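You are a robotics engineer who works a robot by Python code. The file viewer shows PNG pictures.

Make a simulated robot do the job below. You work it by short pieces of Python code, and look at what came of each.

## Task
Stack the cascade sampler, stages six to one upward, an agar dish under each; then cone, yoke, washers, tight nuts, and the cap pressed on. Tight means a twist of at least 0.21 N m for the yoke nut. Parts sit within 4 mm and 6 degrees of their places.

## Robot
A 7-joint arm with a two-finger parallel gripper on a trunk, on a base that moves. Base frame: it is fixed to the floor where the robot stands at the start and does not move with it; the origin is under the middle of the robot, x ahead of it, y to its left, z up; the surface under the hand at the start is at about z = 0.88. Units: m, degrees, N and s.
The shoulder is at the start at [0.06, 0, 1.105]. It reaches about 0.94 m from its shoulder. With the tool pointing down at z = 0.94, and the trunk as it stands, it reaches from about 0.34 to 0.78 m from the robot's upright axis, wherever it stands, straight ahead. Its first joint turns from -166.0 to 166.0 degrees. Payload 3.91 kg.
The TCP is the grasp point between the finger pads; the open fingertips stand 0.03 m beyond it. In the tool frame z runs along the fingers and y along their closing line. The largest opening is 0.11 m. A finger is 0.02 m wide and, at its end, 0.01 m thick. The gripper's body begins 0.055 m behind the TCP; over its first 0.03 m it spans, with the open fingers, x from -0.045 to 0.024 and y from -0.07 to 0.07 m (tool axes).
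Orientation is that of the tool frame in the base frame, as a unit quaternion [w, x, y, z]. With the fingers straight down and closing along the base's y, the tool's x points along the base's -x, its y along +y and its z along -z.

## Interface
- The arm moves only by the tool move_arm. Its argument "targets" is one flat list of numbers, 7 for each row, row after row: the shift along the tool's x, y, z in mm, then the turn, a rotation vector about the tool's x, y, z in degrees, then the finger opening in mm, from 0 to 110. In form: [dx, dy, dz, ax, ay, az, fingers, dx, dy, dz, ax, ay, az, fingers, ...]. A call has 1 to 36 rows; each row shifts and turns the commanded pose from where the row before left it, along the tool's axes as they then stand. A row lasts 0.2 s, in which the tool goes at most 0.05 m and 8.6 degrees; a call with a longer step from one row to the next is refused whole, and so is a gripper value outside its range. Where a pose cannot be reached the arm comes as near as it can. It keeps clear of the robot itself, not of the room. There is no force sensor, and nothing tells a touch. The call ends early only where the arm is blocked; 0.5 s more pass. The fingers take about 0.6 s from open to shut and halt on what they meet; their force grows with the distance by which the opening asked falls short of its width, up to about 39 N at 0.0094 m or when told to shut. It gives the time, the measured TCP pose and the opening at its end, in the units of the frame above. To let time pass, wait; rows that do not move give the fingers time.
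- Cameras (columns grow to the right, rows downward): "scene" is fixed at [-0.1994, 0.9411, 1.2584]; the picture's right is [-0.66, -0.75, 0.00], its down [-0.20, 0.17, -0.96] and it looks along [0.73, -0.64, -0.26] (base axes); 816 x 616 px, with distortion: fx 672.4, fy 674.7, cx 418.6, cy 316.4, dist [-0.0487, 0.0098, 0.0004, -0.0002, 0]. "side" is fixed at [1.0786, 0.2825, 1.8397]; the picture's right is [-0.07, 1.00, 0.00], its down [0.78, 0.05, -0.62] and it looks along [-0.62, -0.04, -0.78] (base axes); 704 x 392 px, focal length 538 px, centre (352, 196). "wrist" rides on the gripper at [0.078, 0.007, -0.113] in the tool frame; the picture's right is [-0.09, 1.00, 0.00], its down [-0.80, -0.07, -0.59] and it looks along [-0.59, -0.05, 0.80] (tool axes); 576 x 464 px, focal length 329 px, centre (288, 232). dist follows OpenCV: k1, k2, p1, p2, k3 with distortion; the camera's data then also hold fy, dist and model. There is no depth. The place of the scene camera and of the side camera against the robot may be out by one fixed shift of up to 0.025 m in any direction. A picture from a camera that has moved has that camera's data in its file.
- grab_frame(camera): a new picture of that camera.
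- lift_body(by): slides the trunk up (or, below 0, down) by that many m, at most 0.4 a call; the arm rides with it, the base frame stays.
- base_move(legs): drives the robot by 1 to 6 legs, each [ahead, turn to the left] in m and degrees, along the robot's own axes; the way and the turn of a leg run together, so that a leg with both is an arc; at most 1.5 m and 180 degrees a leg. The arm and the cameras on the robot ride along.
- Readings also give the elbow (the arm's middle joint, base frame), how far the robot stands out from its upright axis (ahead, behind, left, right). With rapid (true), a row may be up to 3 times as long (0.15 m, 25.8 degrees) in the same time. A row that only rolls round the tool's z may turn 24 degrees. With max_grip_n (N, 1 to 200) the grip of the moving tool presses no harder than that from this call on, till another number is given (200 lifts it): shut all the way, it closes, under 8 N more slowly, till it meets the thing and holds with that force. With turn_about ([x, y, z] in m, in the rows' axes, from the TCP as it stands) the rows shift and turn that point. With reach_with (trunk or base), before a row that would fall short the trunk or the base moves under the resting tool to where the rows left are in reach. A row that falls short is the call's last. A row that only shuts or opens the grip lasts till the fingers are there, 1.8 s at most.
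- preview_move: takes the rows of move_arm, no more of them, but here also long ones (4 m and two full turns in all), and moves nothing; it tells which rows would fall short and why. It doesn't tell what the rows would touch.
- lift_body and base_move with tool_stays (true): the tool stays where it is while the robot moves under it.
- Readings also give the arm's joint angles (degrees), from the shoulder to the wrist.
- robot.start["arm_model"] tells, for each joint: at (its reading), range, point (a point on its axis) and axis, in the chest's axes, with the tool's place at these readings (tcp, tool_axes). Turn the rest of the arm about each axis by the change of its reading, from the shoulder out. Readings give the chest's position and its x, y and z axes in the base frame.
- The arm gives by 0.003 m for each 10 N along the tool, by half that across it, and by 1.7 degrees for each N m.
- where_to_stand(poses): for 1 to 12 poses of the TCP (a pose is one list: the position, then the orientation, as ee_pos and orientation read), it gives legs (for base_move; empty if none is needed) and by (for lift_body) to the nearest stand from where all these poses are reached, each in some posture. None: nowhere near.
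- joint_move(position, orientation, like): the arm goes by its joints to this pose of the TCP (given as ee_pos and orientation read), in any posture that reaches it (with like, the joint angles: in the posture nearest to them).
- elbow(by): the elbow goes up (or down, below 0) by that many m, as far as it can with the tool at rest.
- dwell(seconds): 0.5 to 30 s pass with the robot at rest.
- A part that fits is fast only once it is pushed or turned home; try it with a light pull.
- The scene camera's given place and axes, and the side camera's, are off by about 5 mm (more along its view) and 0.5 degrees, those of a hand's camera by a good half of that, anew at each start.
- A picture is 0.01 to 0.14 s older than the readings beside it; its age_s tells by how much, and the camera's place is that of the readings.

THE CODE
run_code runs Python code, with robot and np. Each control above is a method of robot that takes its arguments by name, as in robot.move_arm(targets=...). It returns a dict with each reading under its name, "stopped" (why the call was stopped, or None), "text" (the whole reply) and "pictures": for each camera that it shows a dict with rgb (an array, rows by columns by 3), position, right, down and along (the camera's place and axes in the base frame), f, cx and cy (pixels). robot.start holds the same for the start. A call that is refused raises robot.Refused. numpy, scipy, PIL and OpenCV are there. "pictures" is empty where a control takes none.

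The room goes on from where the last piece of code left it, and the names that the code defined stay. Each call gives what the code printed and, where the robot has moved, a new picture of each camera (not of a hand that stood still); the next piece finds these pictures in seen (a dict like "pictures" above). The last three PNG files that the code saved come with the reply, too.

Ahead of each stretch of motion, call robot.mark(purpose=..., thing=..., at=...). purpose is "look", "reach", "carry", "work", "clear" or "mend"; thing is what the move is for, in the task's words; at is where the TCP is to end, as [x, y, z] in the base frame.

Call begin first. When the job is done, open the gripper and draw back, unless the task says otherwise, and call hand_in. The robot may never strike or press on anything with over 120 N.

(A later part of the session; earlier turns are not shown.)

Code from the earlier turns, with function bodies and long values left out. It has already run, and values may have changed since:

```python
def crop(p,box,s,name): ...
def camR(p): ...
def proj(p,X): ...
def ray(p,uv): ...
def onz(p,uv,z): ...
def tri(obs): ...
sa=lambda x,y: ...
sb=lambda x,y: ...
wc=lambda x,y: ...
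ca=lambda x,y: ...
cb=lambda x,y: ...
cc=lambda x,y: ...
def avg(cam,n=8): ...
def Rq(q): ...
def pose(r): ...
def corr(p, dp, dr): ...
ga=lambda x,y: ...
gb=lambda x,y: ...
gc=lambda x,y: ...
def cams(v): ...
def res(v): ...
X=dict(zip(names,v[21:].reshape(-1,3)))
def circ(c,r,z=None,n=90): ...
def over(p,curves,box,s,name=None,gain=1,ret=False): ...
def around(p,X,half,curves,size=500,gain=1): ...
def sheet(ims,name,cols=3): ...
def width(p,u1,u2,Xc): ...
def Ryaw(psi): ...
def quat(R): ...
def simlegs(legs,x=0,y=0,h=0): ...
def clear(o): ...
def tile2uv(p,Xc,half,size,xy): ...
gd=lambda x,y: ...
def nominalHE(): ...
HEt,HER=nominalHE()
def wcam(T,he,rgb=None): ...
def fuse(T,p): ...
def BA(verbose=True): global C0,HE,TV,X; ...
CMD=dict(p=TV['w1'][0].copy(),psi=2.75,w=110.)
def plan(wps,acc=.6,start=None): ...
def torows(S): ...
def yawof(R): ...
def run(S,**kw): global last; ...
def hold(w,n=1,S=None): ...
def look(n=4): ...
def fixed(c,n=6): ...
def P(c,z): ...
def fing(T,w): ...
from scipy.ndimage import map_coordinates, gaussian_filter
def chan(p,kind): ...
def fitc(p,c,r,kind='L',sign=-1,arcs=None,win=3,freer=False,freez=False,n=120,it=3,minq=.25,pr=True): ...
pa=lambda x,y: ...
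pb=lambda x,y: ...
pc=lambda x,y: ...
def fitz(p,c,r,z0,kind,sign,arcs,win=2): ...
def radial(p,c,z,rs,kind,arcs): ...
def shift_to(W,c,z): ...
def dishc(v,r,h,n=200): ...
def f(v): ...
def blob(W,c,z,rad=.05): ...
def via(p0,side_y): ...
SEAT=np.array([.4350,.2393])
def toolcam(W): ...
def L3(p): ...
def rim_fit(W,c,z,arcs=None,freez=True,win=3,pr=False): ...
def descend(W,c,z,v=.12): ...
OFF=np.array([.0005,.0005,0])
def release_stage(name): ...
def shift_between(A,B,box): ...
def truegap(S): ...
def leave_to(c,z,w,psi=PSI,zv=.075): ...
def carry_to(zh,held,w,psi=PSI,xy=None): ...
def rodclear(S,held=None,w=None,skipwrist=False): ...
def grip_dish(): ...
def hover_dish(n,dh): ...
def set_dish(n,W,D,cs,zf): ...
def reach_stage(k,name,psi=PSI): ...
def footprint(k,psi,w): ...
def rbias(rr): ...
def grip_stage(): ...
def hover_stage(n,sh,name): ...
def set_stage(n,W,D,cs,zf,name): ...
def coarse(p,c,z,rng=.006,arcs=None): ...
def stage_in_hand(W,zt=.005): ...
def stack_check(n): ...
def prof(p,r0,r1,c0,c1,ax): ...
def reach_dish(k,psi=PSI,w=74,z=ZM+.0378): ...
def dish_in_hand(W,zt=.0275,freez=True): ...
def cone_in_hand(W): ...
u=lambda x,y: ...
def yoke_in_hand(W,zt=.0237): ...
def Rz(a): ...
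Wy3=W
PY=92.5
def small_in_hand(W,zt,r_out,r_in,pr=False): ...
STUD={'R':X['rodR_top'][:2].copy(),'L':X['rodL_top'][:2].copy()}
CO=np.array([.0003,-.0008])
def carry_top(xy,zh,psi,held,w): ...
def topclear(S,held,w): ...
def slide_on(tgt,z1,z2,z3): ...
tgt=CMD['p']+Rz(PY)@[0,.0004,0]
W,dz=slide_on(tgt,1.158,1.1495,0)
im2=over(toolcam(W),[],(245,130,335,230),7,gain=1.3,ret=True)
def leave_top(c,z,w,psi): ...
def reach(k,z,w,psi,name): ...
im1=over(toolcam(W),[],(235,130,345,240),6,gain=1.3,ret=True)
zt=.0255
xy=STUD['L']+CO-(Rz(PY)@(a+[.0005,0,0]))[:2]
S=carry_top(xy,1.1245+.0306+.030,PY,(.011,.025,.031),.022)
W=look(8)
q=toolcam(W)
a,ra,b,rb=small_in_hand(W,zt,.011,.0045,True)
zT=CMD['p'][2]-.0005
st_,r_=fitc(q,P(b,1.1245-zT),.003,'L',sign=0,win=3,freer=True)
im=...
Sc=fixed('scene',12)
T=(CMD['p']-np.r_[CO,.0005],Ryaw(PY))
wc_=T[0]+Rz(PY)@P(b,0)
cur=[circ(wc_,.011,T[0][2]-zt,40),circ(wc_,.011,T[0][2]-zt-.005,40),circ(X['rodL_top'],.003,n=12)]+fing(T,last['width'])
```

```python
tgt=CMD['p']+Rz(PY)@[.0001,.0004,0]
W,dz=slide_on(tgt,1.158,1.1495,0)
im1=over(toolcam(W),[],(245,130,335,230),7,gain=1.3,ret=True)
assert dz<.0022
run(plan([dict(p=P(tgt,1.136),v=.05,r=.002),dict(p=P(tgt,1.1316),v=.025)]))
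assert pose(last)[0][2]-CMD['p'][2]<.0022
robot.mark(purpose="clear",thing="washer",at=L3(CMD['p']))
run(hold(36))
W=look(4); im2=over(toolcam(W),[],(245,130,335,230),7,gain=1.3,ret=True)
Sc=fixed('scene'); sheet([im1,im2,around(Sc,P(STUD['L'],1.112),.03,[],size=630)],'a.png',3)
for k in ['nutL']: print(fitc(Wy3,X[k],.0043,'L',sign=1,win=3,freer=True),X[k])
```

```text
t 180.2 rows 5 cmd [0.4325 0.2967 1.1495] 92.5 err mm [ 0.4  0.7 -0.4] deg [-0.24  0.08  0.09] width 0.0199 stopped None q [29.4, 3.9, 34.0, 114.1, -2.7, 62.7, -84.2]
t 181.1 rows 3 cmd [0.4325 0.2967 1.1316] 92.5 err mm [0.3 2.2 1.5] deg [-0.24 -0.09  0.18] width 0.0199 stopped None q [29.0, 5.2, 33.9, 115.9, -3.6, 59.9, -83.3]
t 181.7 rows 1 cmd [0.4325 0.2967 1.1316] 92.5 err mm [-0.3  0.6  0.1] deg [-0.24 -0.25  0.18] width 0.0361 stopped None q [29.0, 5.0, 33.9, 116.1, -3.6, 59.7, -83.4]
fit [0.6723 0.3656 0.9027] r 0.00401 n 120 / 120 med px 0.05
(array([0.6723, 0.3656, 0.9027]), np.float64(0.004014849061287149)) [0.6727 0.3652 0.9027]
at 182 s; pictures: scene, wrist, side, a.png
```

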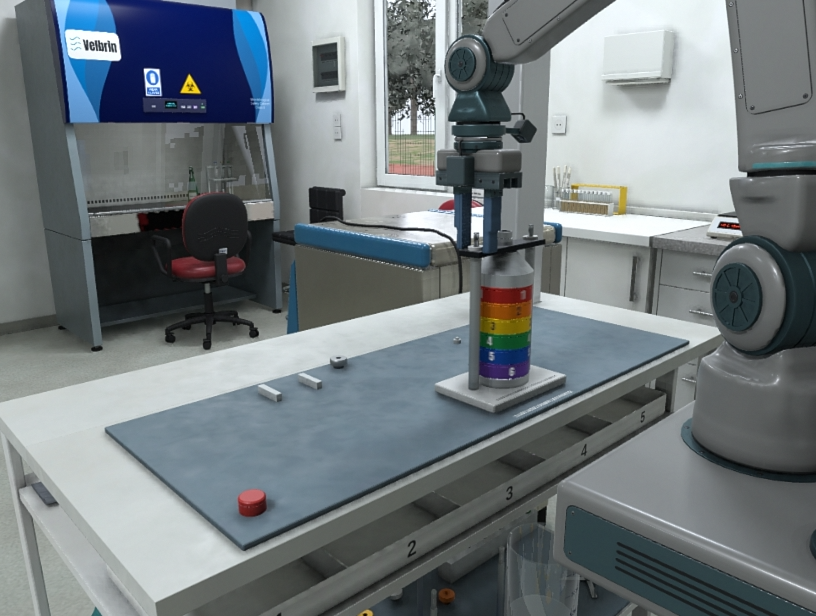

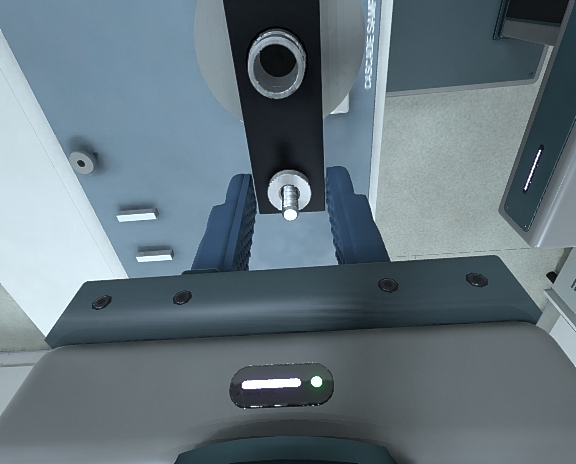

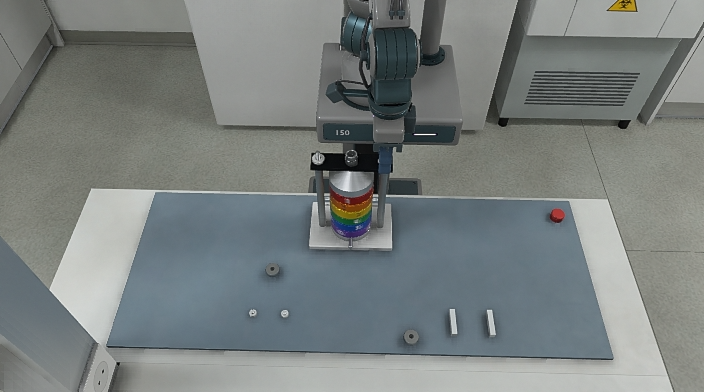

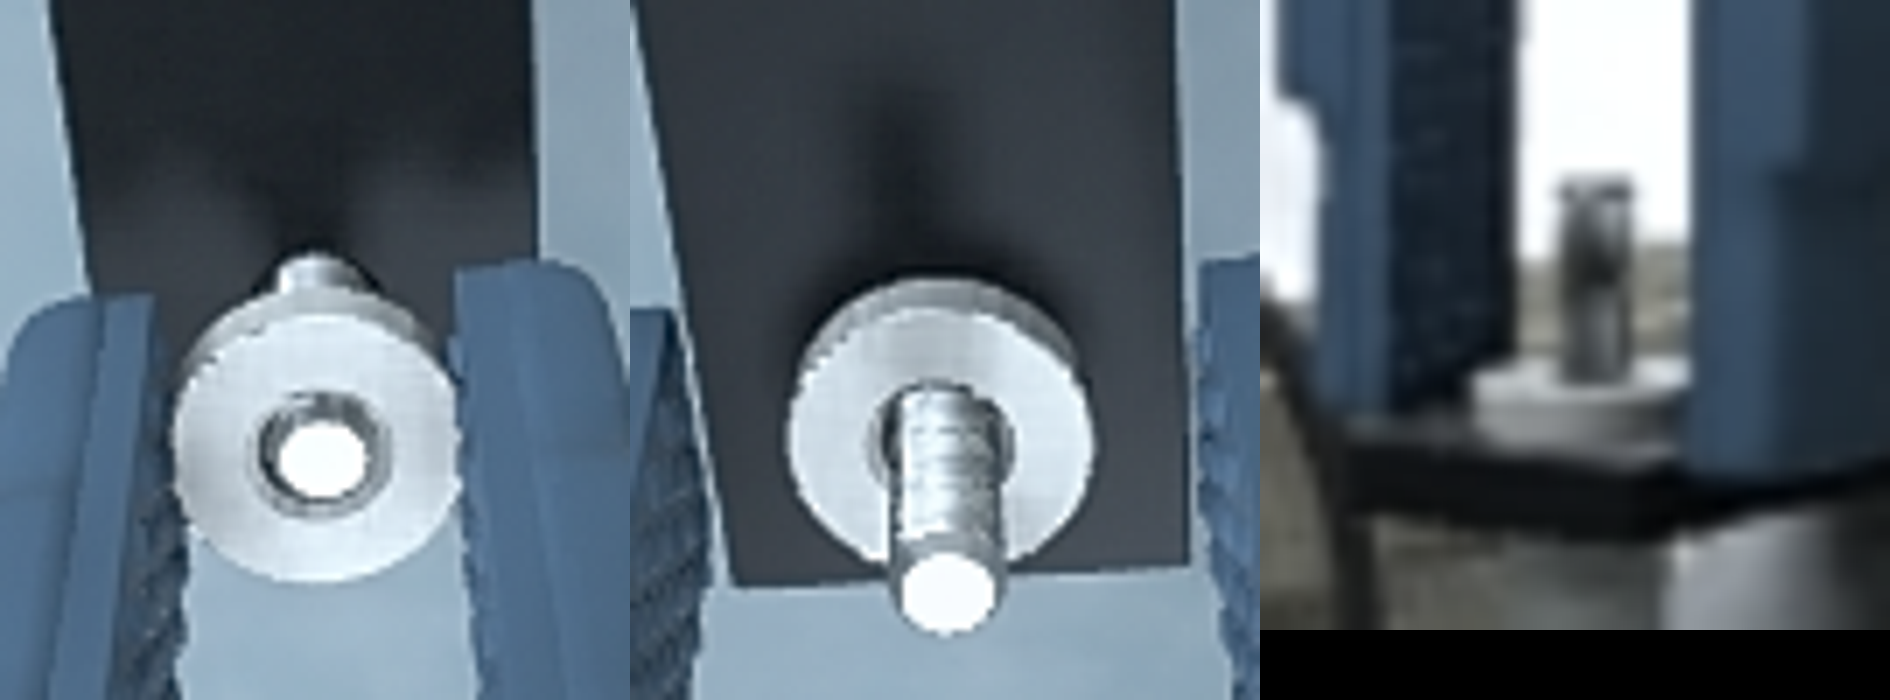

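```python
X['nutL'][:2]=[.6725,.3654]
W=reach('nutL',.9210,48,130,'yoke nut'); q=toolcam(W); zn=.0177
a,ra=fitc(q,[0,0,-zn],.0043,'L',sign=1,win=6); a,ra=fitc(q,a,.0043,'L',sign=1,win=2,freer=True); b,rb=fitc(q,a,.013,'L',sign=0,win=2,freer=True)
Sc=fixed('scene')
sheet([over(q,[circ(a,ra,n=30),circ(b,rb,n=50)],(235,140,345,250),7,ret=True),around(Sc,P(X['nutL'],.9),.04,[],size=770)],'a.png',2)
```

```text
clear 0.0135 0.06
t 184.5 rows 12 cmd [0.672  0.3649 0.921 ] 130.0 err mm [0.4 0.8 0.4] deg [-0.2  -0.16 -0.05] width 0.0477 stopped None q [11.3, 57.9, 33.4, 72.7, -33.2, 58.9, -100.6]
fit [-0.0014 -0.001  -0.0177] r 0.00430 n 120 / 120 med px 0.11
fit [-0.0014 -0.001  -0.0177] r 0.00425 n 120 / 120 med px 0.10
fit [-0.0014 -0.0011 -0.0177] r 0.01304 n 120 / 120 med px 0.10
at 184 s; pictures: scene, wrist, side, a.png
```

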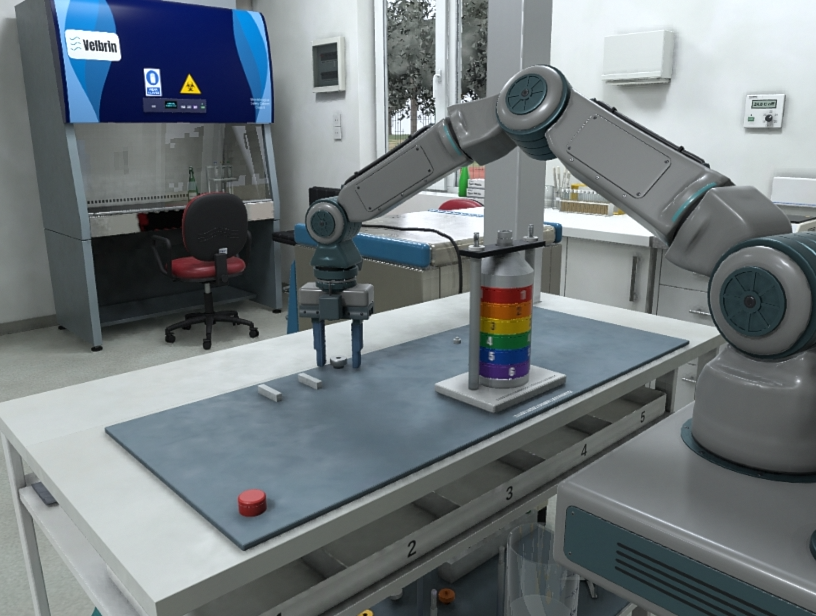

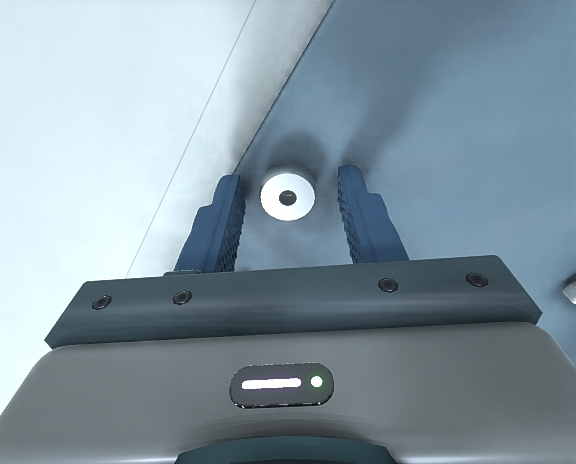

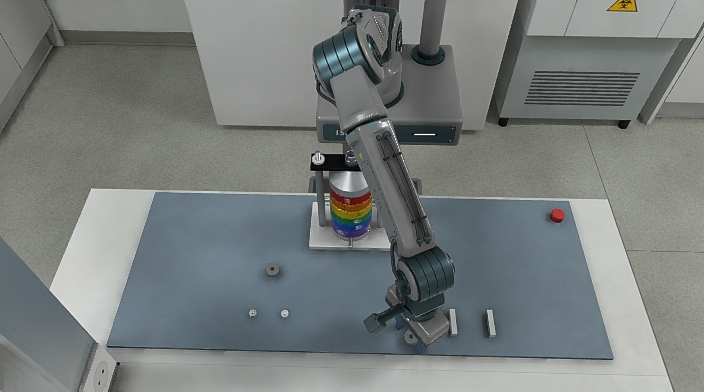

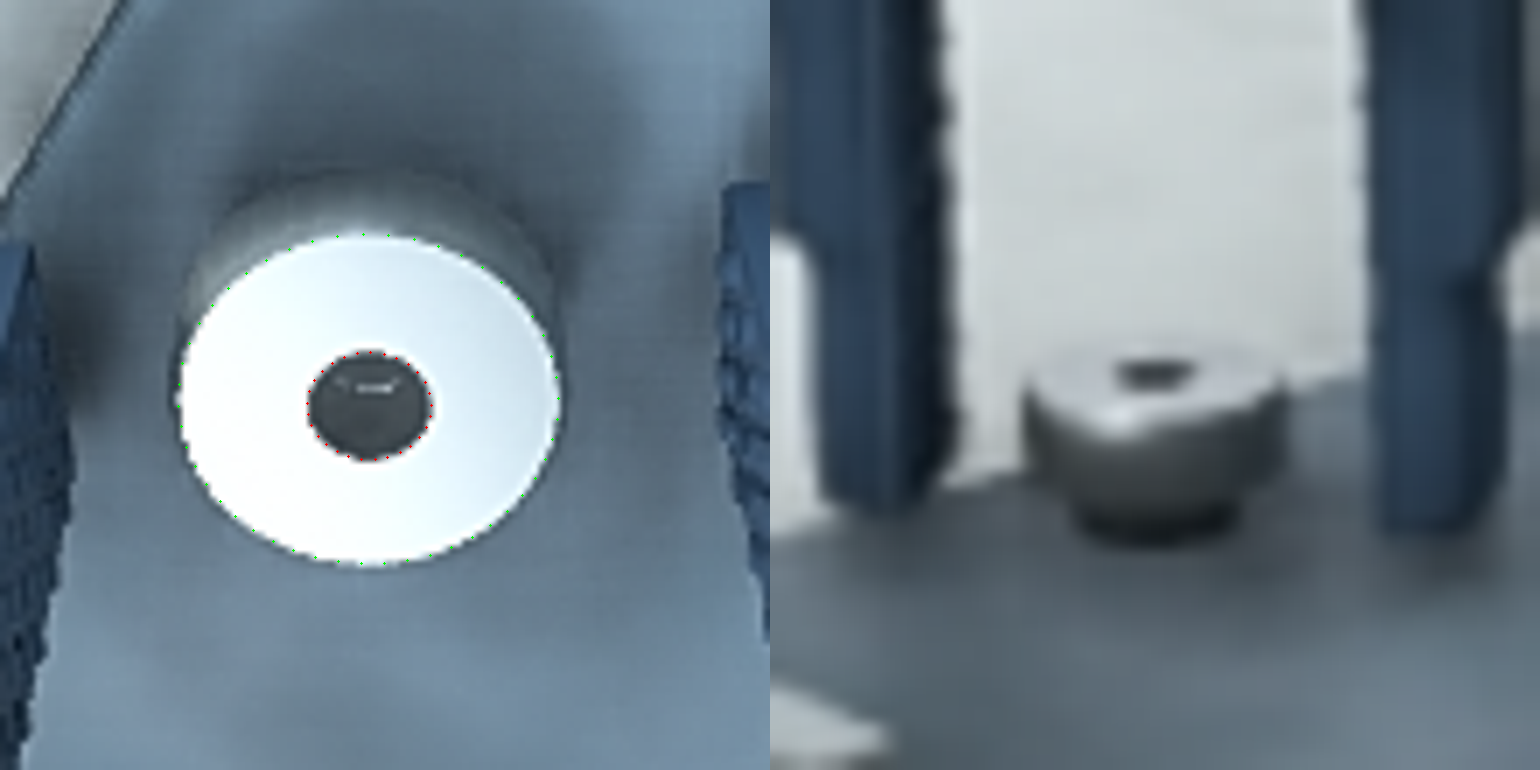

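```python
def nut_in_hand(W,zn=.0177):
    q=toolcam(W); a,ra=fitc(q,[0,0,-zn],.0043,'L',sign=1,win=6,pr=False); a,ra=fitc(q,a,.0043,'L',sign=1,win=2,freer=True,pr=False)
    b,rb=fitc(q,a,.013,'L',sign=0,win=1.5,freer=True,pr=False,arcs=[(300,60),(120,240)]); print('nut',a,round(ra,5),b,round(rb,5)); return a,b
S=np.array([np.r_[CMD['p']+Rz(130)@[-.0012,-.0008,0],130,48]]); run(hold(0,1,S),max_grip_n=22); assert .024<last['width']<.030
W=look(5); a,b=nut_in_hand(W); print(last['elbow'])
PN=165
xy=STUD['L']+CO+[0,-.0003]-(Rz(PN)@a)[:2]
S=carry_top(xy,1.1245+.0345+.030,PN,(.014,.017,.035),.028); print(robot.preview_move(targets=torows(S))['text'])
robot.mark(purpose="carry",thing="yoke nut",at=L3(P(STUD['L'],1.14)))
run(S); print(last['text']); W=look(8); q=toolcam(W); a,b=nut_in_hand(W); zT=CMD['p'][2]-.0003
st_,r_=fitc(q,P(a,1.1245-zT),.003,'L',sign=0,win=4,freer=True)
im=over(q,[circ(b,.013,n=50),circ(P(a,1.1245-zT),.003,n=24),circ(st_,r_,n=24),circ(P(a,1.1055-zT),.011,n=30)],(235,100,345,235),7,gain=1.2,ret=True)
Sc=fixed('scene',12); T=(CMD['p']-np.r_[CO,.0003],Ryaw(PN)); wc_=T[0]+Rz(PN)@P(a,0)
cur=[circ(wc_,.014,T[0][2]-zn-.001,40),circ(wc_,.008,T[0][2]-zn-.0165,40),circ(X['rodL_top'],.003,n=12)]+fing(T,last['width'])
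sheet([im,around(Sc,P(wc_,1.145),.035,cur,size=900)],'a.png',2)
```

```text
t 186.2 rows 2 cmd [0.6734 0.3645 0.921 ] 130.0 err mm [0.9 2.1 0. ] deg [-0.15 -0.06 -0.05] width 0.027 stopped None q [11.3, 58.2, 33.4, 72.1, -33.1, 59.2, -100.9]
nut [ 0.0001  0.0001 -0.0177] 0.00425 [ 0.0001  0.     -0.0177] 0.01309
[0.3867, 0.229, 1.277]
clear 0.029
every row is in reach
t 188.9 rows 11 cmd [0.4329 0.298  1.189 ] 165.0 err mm [-0.2  1.1  0.5] deg [-0.08  0.24 -0.06] width 0.027 stopped None q [54.7, 2.9, 59.7, 109.3, -2.8, 69.5, -156.3]
time: 188.9
ee_pos: [0.4327, 0.2991, 1.1895]
orientation: [0.001, 0.991, -0.131, -0.002]
width: 0.027
joint angles: [54.7, 2.9, 59.7, 109.3, -2.8, 69.5, -156.3]
elbow: [0.0965, 0.2511, 1.4839]
joints allow a turn about the tool's z of: [330.0, -80.0]
trunk travel left (down, up): [-0.55, 0.06]
robot x, y, heading: [-0.0128, 0.2592, 2.6]
stands out: [0.546, 0.259, 0.258, 0.258]
chest position: [-0.0124, 0.2571, 1.1047]
chest axes: [[0.9989, 0.0472, 0.0002], [-0.0472, 0.9989, -0.0002], [-0.0002, 0.0002, 1.0]]
nut [ 0.0002  0.     -0.0177] 0.00432 [ 0.0004  0.0001 -0.0177] 0.01304
fit [-0.0002 -0.0003 -0.0642] r 0.00392 n 105 / 120 med px 0.21
at 189 s; pictures: scene, wrist, side, a.png
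```

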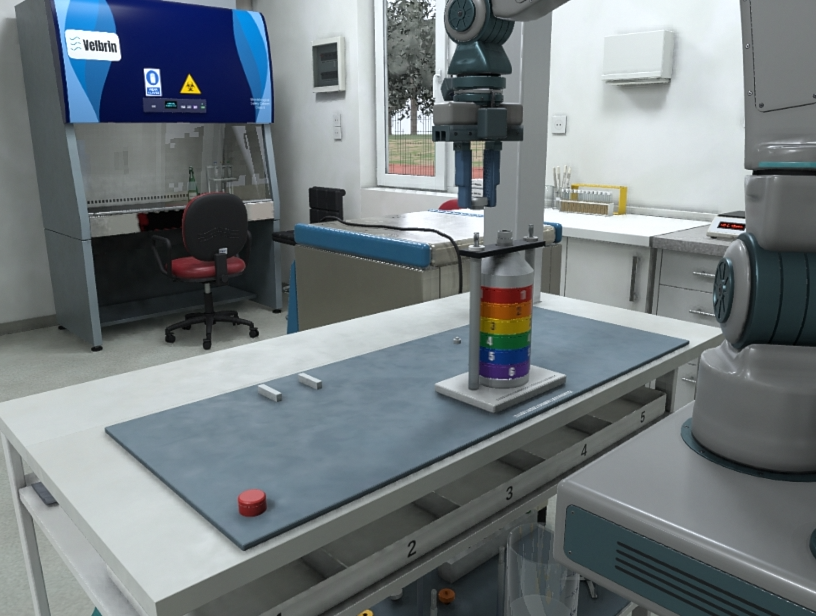

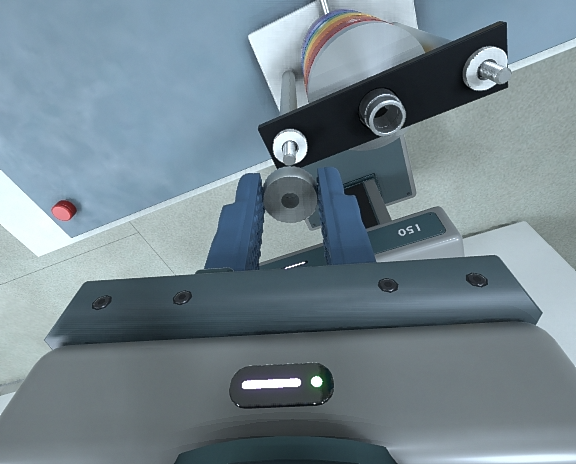

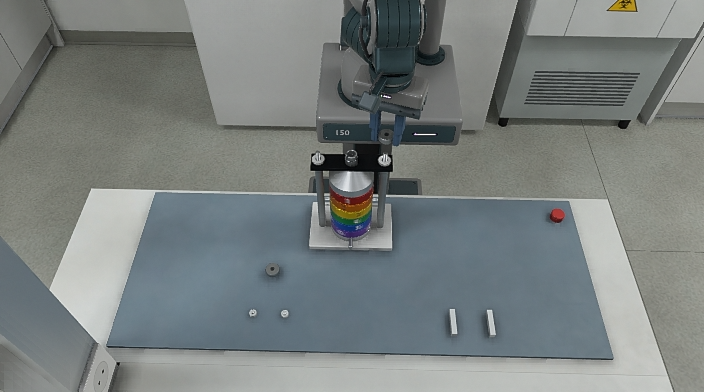

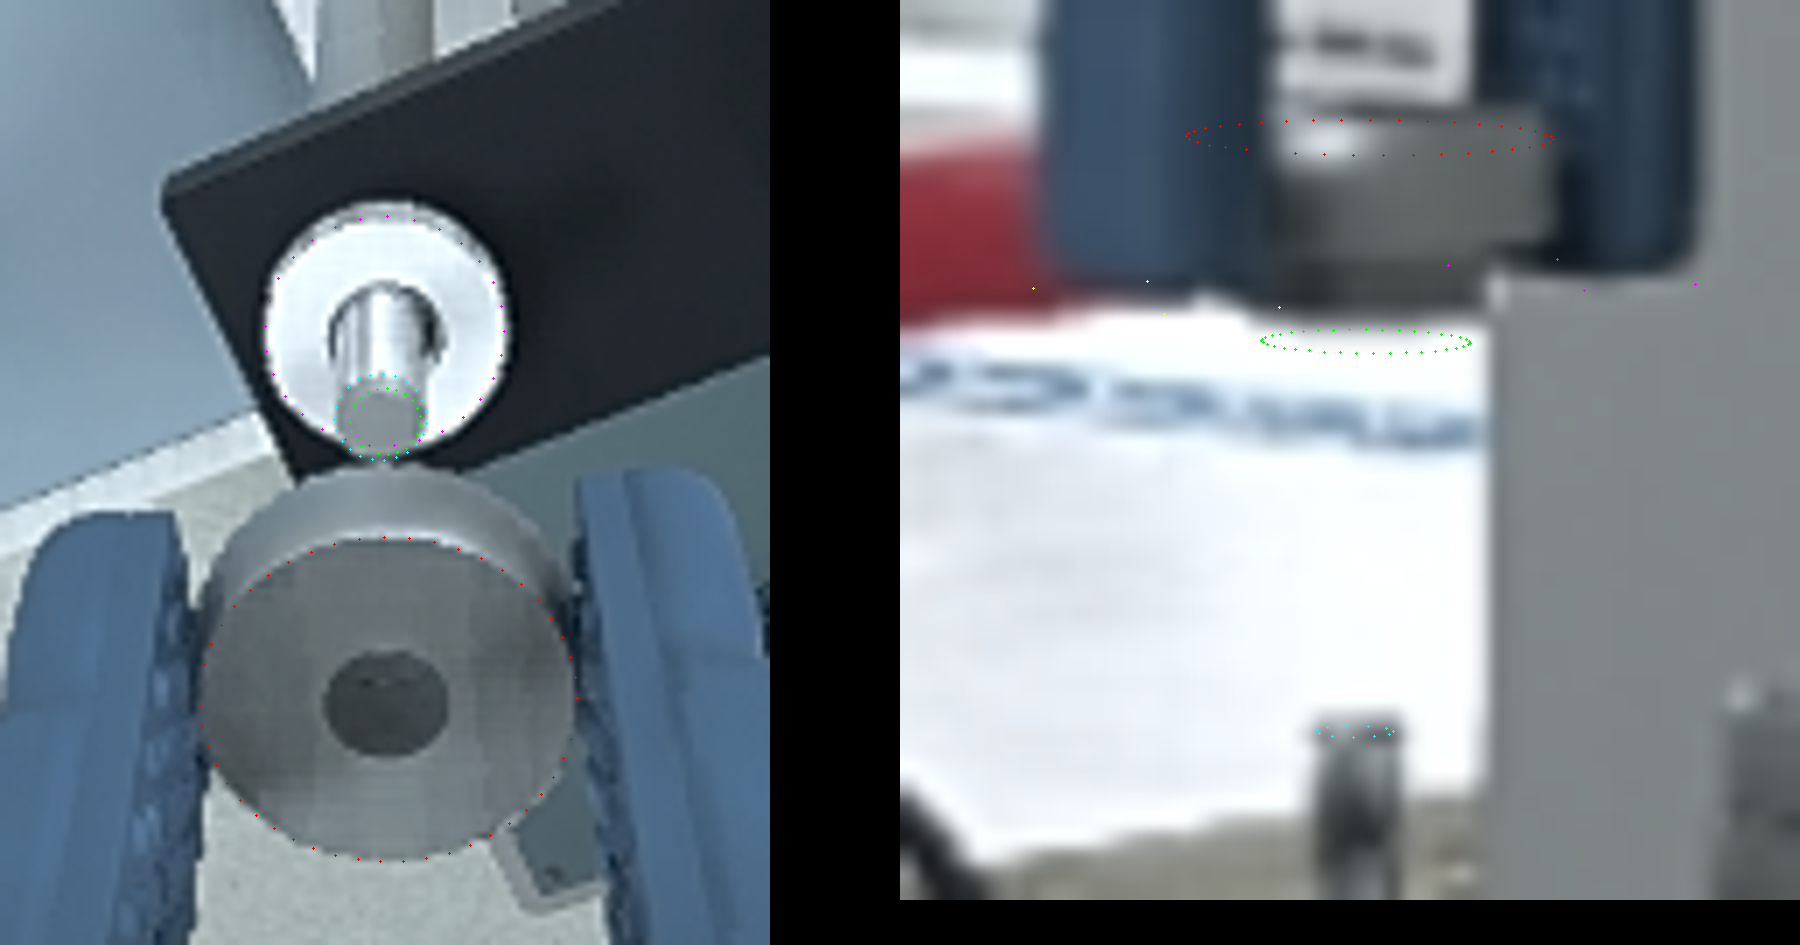

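```python
NXY=(CMD['p']+Rz(PN)@[0,-.0003,0])[:2]
run(plan([dict(p=P(NXY,1.161),v=.07,r=.003),dict(p=P(NXY,1.1535),v=.02)]))
def zerr():
    W=look(1); return W['T'][0][2]-CMD['p'][2]
e=zerr(); print('dz',e)
while e<.0016 and CMD['p'][2]>1.1395:
    run(plan([dict(p=P(NXY,max(1.138,CMD['p'][2]-.004)),v=.025)])); e=zerr(); print('dz',e)
W=look(5); q=toolcam(W); a,b=nut_in_hand(W); Sc=fixed('scene',10)
sheet([over(q,[circ(b,.013,n=50)],(235,130,345,240),7,gain=1.2,ret=True),around(Sc,P(STUD['L'],1.118),.03,[circ(X['rodL_top'],.003,n=12)],size=770)],'a.png',2)
```

```text
t 190.1 rows 5 cmd [0.4329 0.2983 1.1535] 165.0 err mm [ 1.4  1.5 -0.5] deg [-0.08  0.24 -0.06] width 0.027 stopped None q [52.7, 6.0, 59.4, 113.5, -5.9, 63.8, -153.1]
dz -0.0001866967875525649
t 190.9 rows 2 cmd [0.4329 0.2983 1.1495] 165.0 err mm [ 1.2  2.  -0.5] deg [-0.08  0.24 -0.06] width 0.027 stopped None q [52.4, 6.4, 59.3, 114.0, -6.3, 63.1, -152.7]
dz -0.0003157020109632036
t 191.6 rows 2 cmd [0.4329 0.2983 1.1455] 165.0 err mm [-0.7  0.1  1.4] deg [-0.08  0.24 -0.06] width 0.027 stopped None q [52.2, 6.8, 59.2, 114.5, -6.7, 62.5, -152.3]
dz 0.001171884786768329
t 192.3 rows 2 cmd [0.4329 0.2983 1.1415] 165.0 err mm [-0.8  0.1  5.4] deg [-0.1   0.13  0.07] width 0.027 stopped None q [52.0, 6.9, 59.2, 114.4, -6.9, 62.4, -152.2]
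dz 0.005159040451268249
nut [ 0.0001  0.0001 -0.0177] 0.00431 [ 0.0003  0.     -0.0177] 0.01293
at 192 s; pictures: scene, wrist, side, a.png
```

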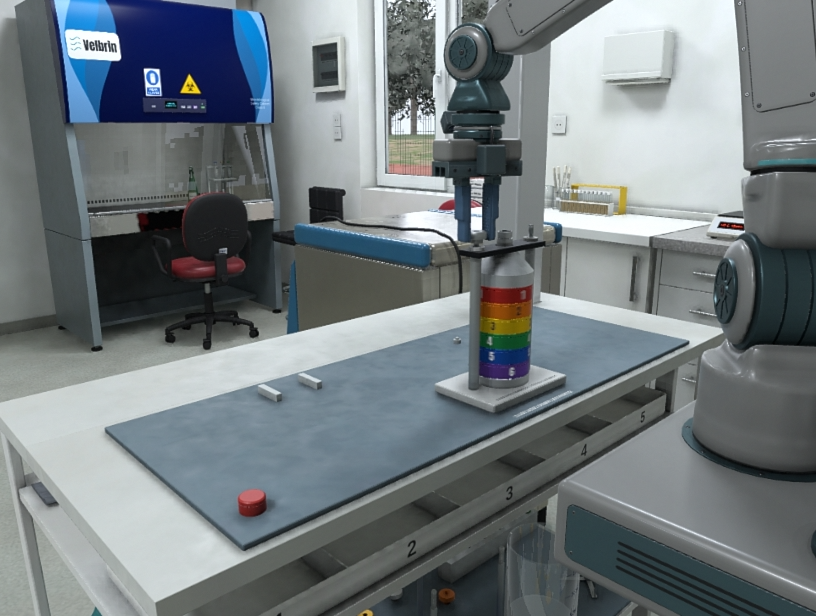

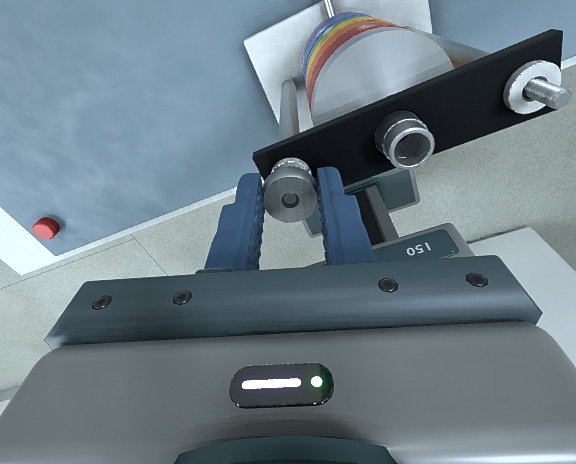

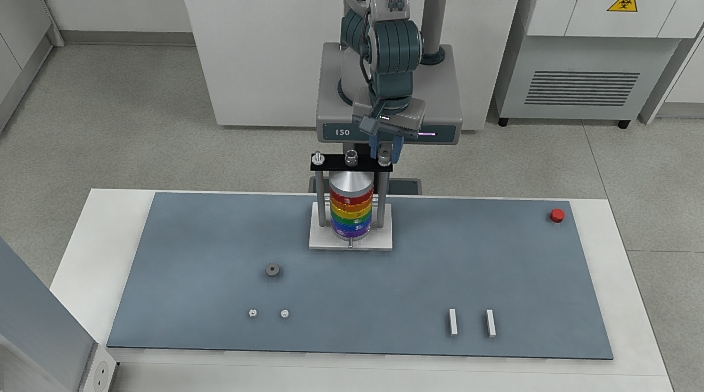

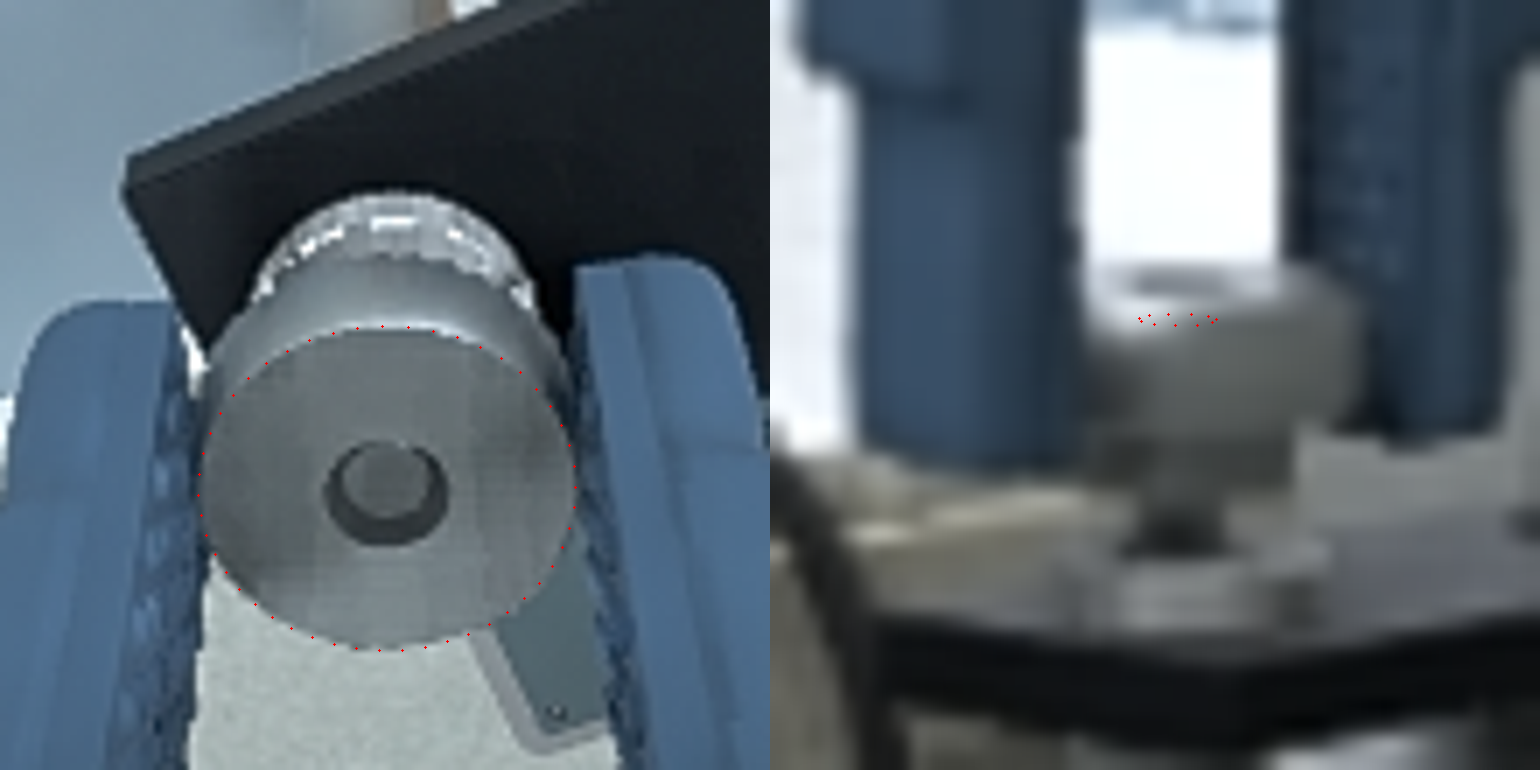

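```python
def roll(deg,step=18,w=None,**kw):
    """pure roll about the tool axis; deg>0 is clockwise from above"""
    n=int(np.ceil(abs(deg)/step)); f=np.ones(n+ (1 if n>2 else 0))
    if n>2: f[0]=f[-1]=.5
    a=np.cumsum(f)/f.sum()*deg
    S=np.array([np.r_[CMD['p'],CMD['psi']-x,CMD['w'] if w is None else w] for x in a]); return run(S,**kw)
def state():
    W=look(2); T=W['T']; lag=(yawof(T[1])-CMD['psi']+180)%360-180
    l2=(yawof(camR(W['raw'][1]).T@HER)-CMD['psi']+180)%360-180
    print('   z',round(T[0][2],4),'lag deg',round(lag,2),'(cam',round(l2,2),') xy',(T[0]-CMD['p'])[:2]*1000); return W,T[0][2],lag
robot.mark(purpose="work",thing="yoke nut",at=L3(P(STUD['L'],1.140)))
state()
roll(120); W,z,lag=state(); nut_in_hand(W)
Sc=fixed('scene',10)
sheet([over(toolcam(W),[],(235,130,345,240),7,gain=1.2,ret=True),around(Sc,P(STUD['L'],1.118),.03,[circ(X['rodL_top'],.003,n=12)],size=770)],'a.png',2)
```

```text
z 1.1467 lag deg 0.05 (cam 0.02 ) xy [-1.2165  0.1167]
t 194.4 rows 8 cmd [0.4329 0.2983 1.1415] 45.0 err mm [-1.   0.   4.9] deg [-0.03  0.36  0.28] width 0.027 stopped None q [38.3, 5.1, 43.7, 114.5, -4.0, 62.2, -35.3]
   z 1.145 lag deg 0.24 (cam 0.2 ) xy [-1.1824  0.7849]
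nut [ 0.0001  0.0001 -0.0177] 0.00431 [ 0.0002  0.0001 -0.0177] 0.01311
at 194 s; pictures: scene, wrist, side, a.png
```

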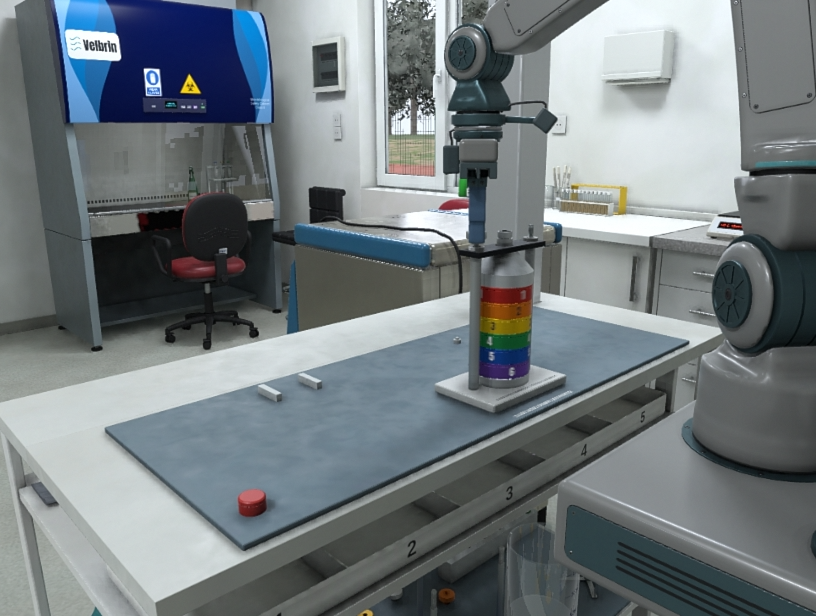

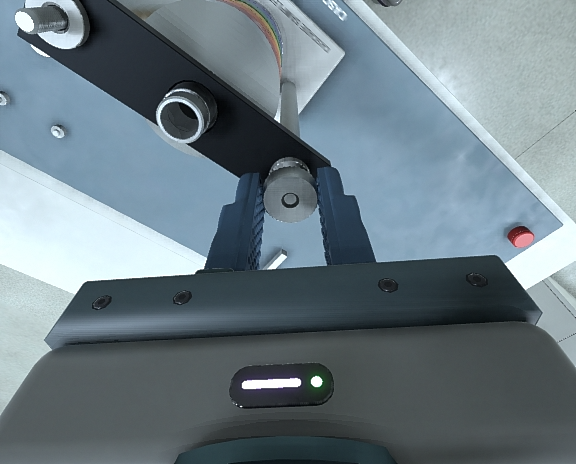

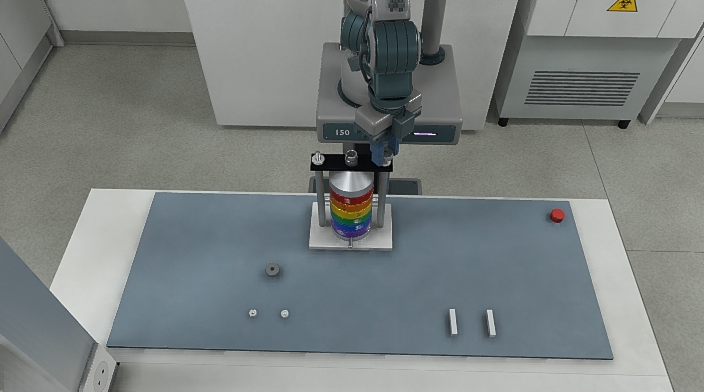

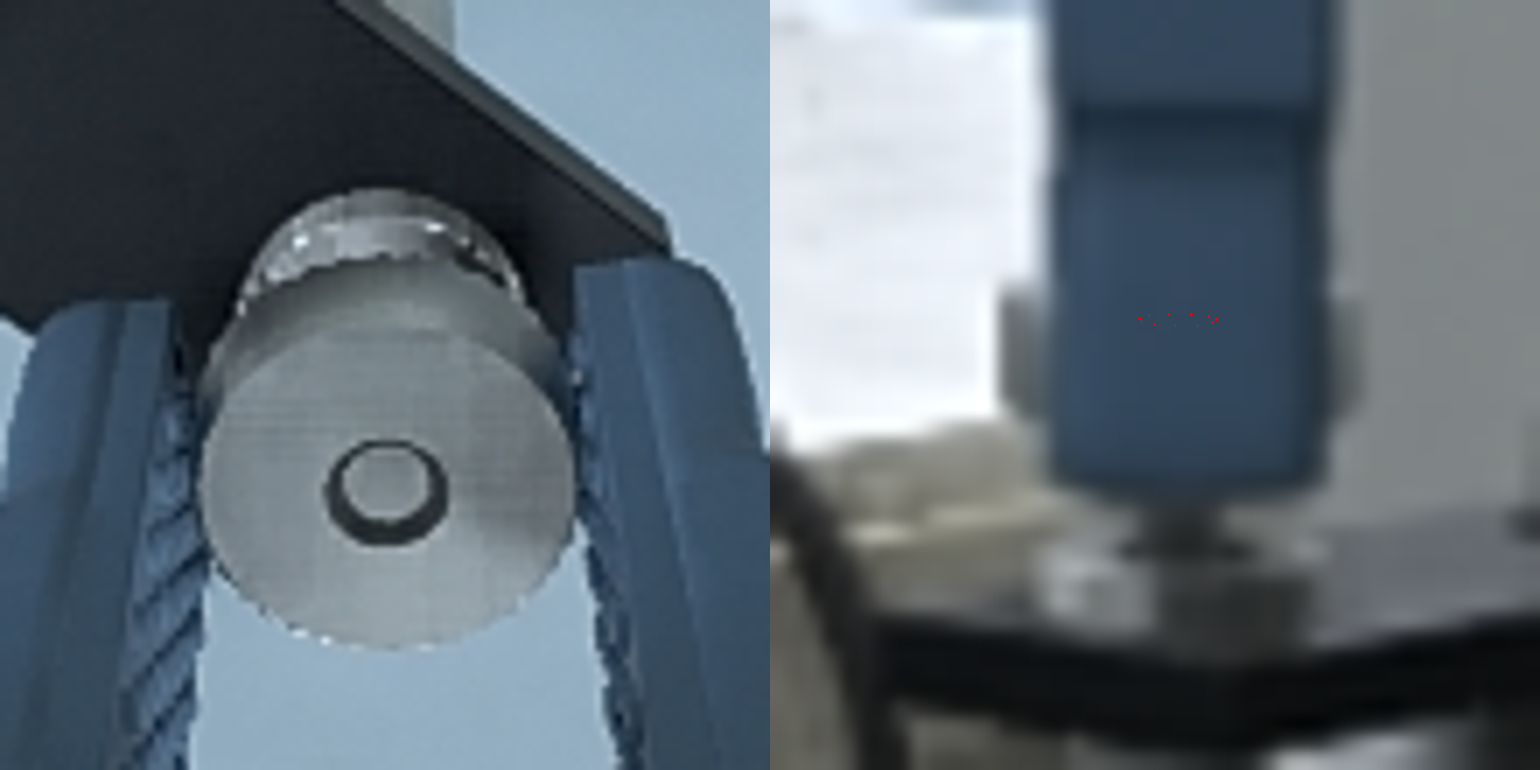

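```python
def gauge(W,a=None,zn=.0177,guess=None):
    """height of the stud's tip over the nut's top face, mm"""
    q=toolcam(W); I=gaussian_filter(chan(q,'L'),.5)
    if a is None: a=np.array([.00015,.00005,-zn])
    th=np.radians(np.arange(-110,111,6.)); e=np.stack([np.cos(th),np.sin(th),0*th],1); hs=np.arange(-.004,.007,.0001); sc=[]
    for h in hs:
        f=lambda r:map_coordinates(I,(proj(q,a+[0,0,h]+r*e)-.5).T[::-1],order=3)
        sc.append(np.abs((f(.0027)-f(.0034)).mean()))
    return round(float(hs[np.argmax(sc)]*1000),1)
print(gauge(W))
roll(198); W,z,lag=state(); print(gauge(W)); print(last['text'])
Sc=fixed('scene',10)
sheet([over(toolcam(W),[],(235,130,345,240),7,gain=1.2,ret=True),around(Sc,P(STUD['L'],1.118),.03,[circ(X['rodL_top'],.003,n=12)],size=770)],'a.png',2)
```

```text
-1.6
t 197.2 rows 12 cmd [0.4329 0.2983 1.1415] -153.0 err mm [0.1 0.6 3.8] deg [-0.05  0.22  0.29] width 0.027 stopped None q [28.4, 4.4, 33.1, 114.6, -2.6, 61.9, 161.3]
   z 1.1446 lag deg 0.28 (cam 0.27 ) xy [-1.1019  0.6852]
-0.8
time: 197.2
ee_pos: [0.433, 0.2989, 1.1453]
orientation: [0.0, 0.972, 0.236, -0.002]
width: 0.027
joint angles: [28.4, 4.4, 33.1, 114.6, -2.6, 61.9, 161.3]
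elbow: [0.11, 0.2505, 1.4838]
joints allow a turn about the tool's z of: [10.0, -360.0]
trunk travel left (down, up): [-0.55, 0.06]
robot x, y, heading: [-0.0128, 0.2592, 2.6]
stands out: [0.547, 0.259, 0.258, 0.258]
chest position: [-0.0124, 0.2568, 1.1045]
chest axes: [[0.9989, 0.0471, 0.0002], [-0.0471, 0.9989, 0.0], [-0.0002, 0.0, 1.0]]
at 197 s; pictures: scene, wrist, side, a.png
```

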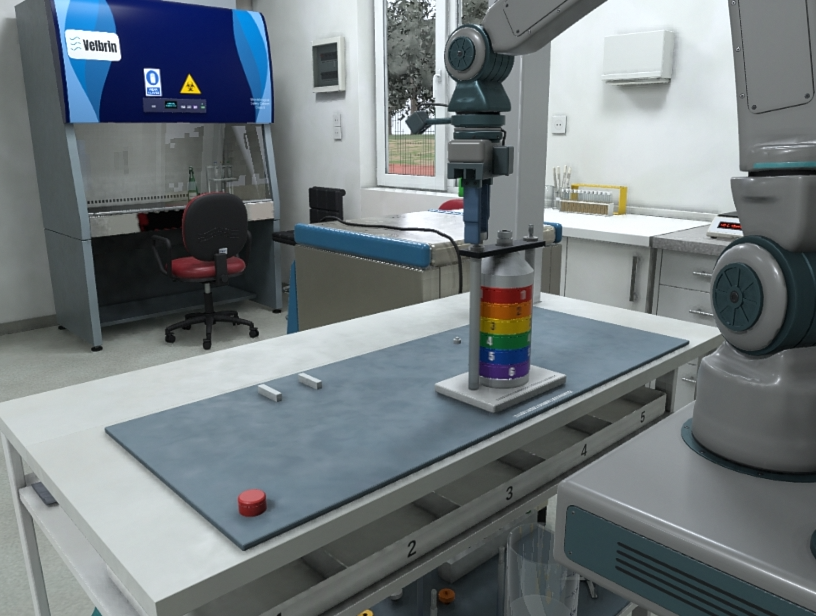

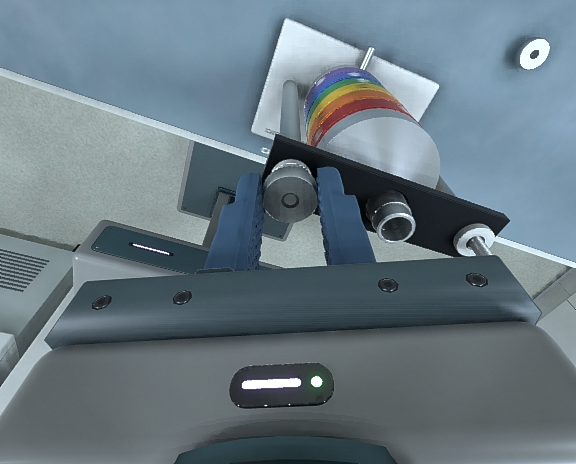

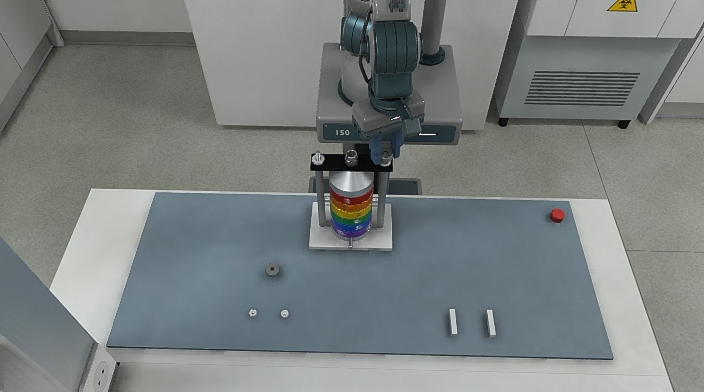

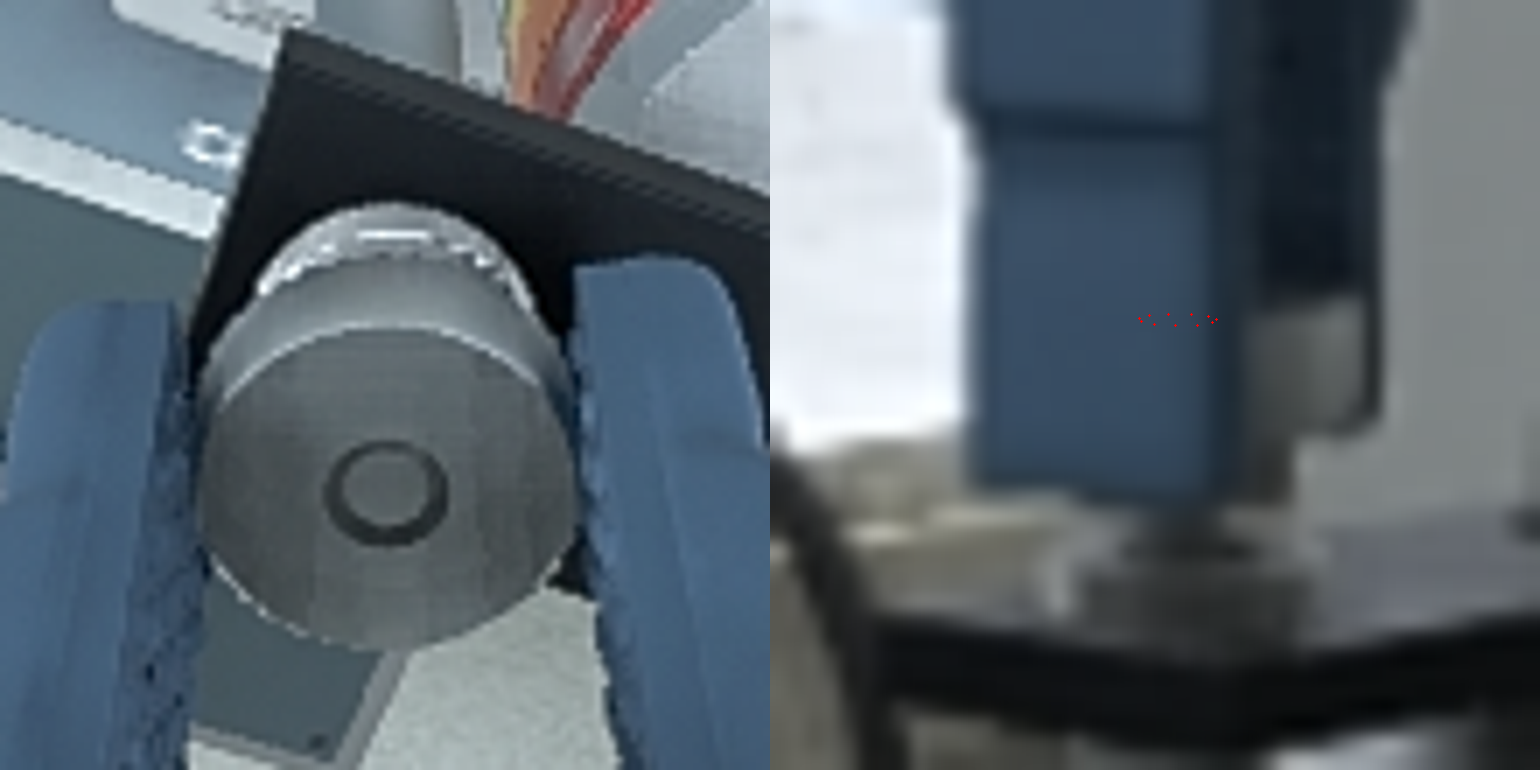

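```python
def nutpose(W,z0):
    q=toolcam(W); a,ra=fitc(q,[0,0,-z0],.013,'L',sign=0,win=4,pr=False,arcs=[(300,60)])
    h,rh=fitc(q,a,.0043,'L',sign=1,win=2.5,pr=False); return h
def regrip(back,z=None,dxy=(0,0),force=22):
    tz=CMD['p'][2] if z is None else z
    p=np.r_[CMD['p'][:2]+np.array(dxy),tz]
    S=hold(42); 
    if np.linalg.norm(p-CMD['p'])>1e-5: S=np.vstack([S,np.r_[p,CMD['psi']+6,42]]); back-=6
    n=int(np.ceil(back/23.5)); psi0=S[-1,3]
    S=np.vstack([S]+[np.r_[p,psi0+back*(i+1)/n,42] for i in range(n)])
    run(S); W=look(3)
    return W
W=regrip(322); T=W['T']; q=toolcam(W); z0=CMD['p'][2]-.0003-1.1262
h=nutpose(W,z0); print('nut in tool',h,'-> base mm',(Rz(CMD['psi'])@h)[:2]*1000)
Sc=fixed('scene',10)
sheet([over(q,[circ(h,.0043,n=20),circ(h,.013,n=40)],(235,140,345,250),7,gain=1.2,ret=True),around(Sc,P(STUD['L'],1.118),.03,[circ(X['rodL_top'],.003,n=12)],size=770)],'a.png',2)
```

```text
t 200.9 rows 15 cmd [0.4329 0.2983 1.1415] 169.0 err mm [ 0.3  1.1 -0.1] deg [0.01 0.11 0.33] width 0.0419 stopped None q [53.3, 7.1, 60.5, 114.9, -7.1, 61.7, -156.2]
nut in tool [ 0.001   0.0003 -0.015 ] -> base mm [-1.067  -0.1433]
at 201 s; pictures: scene, wrist, side, a.png
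```

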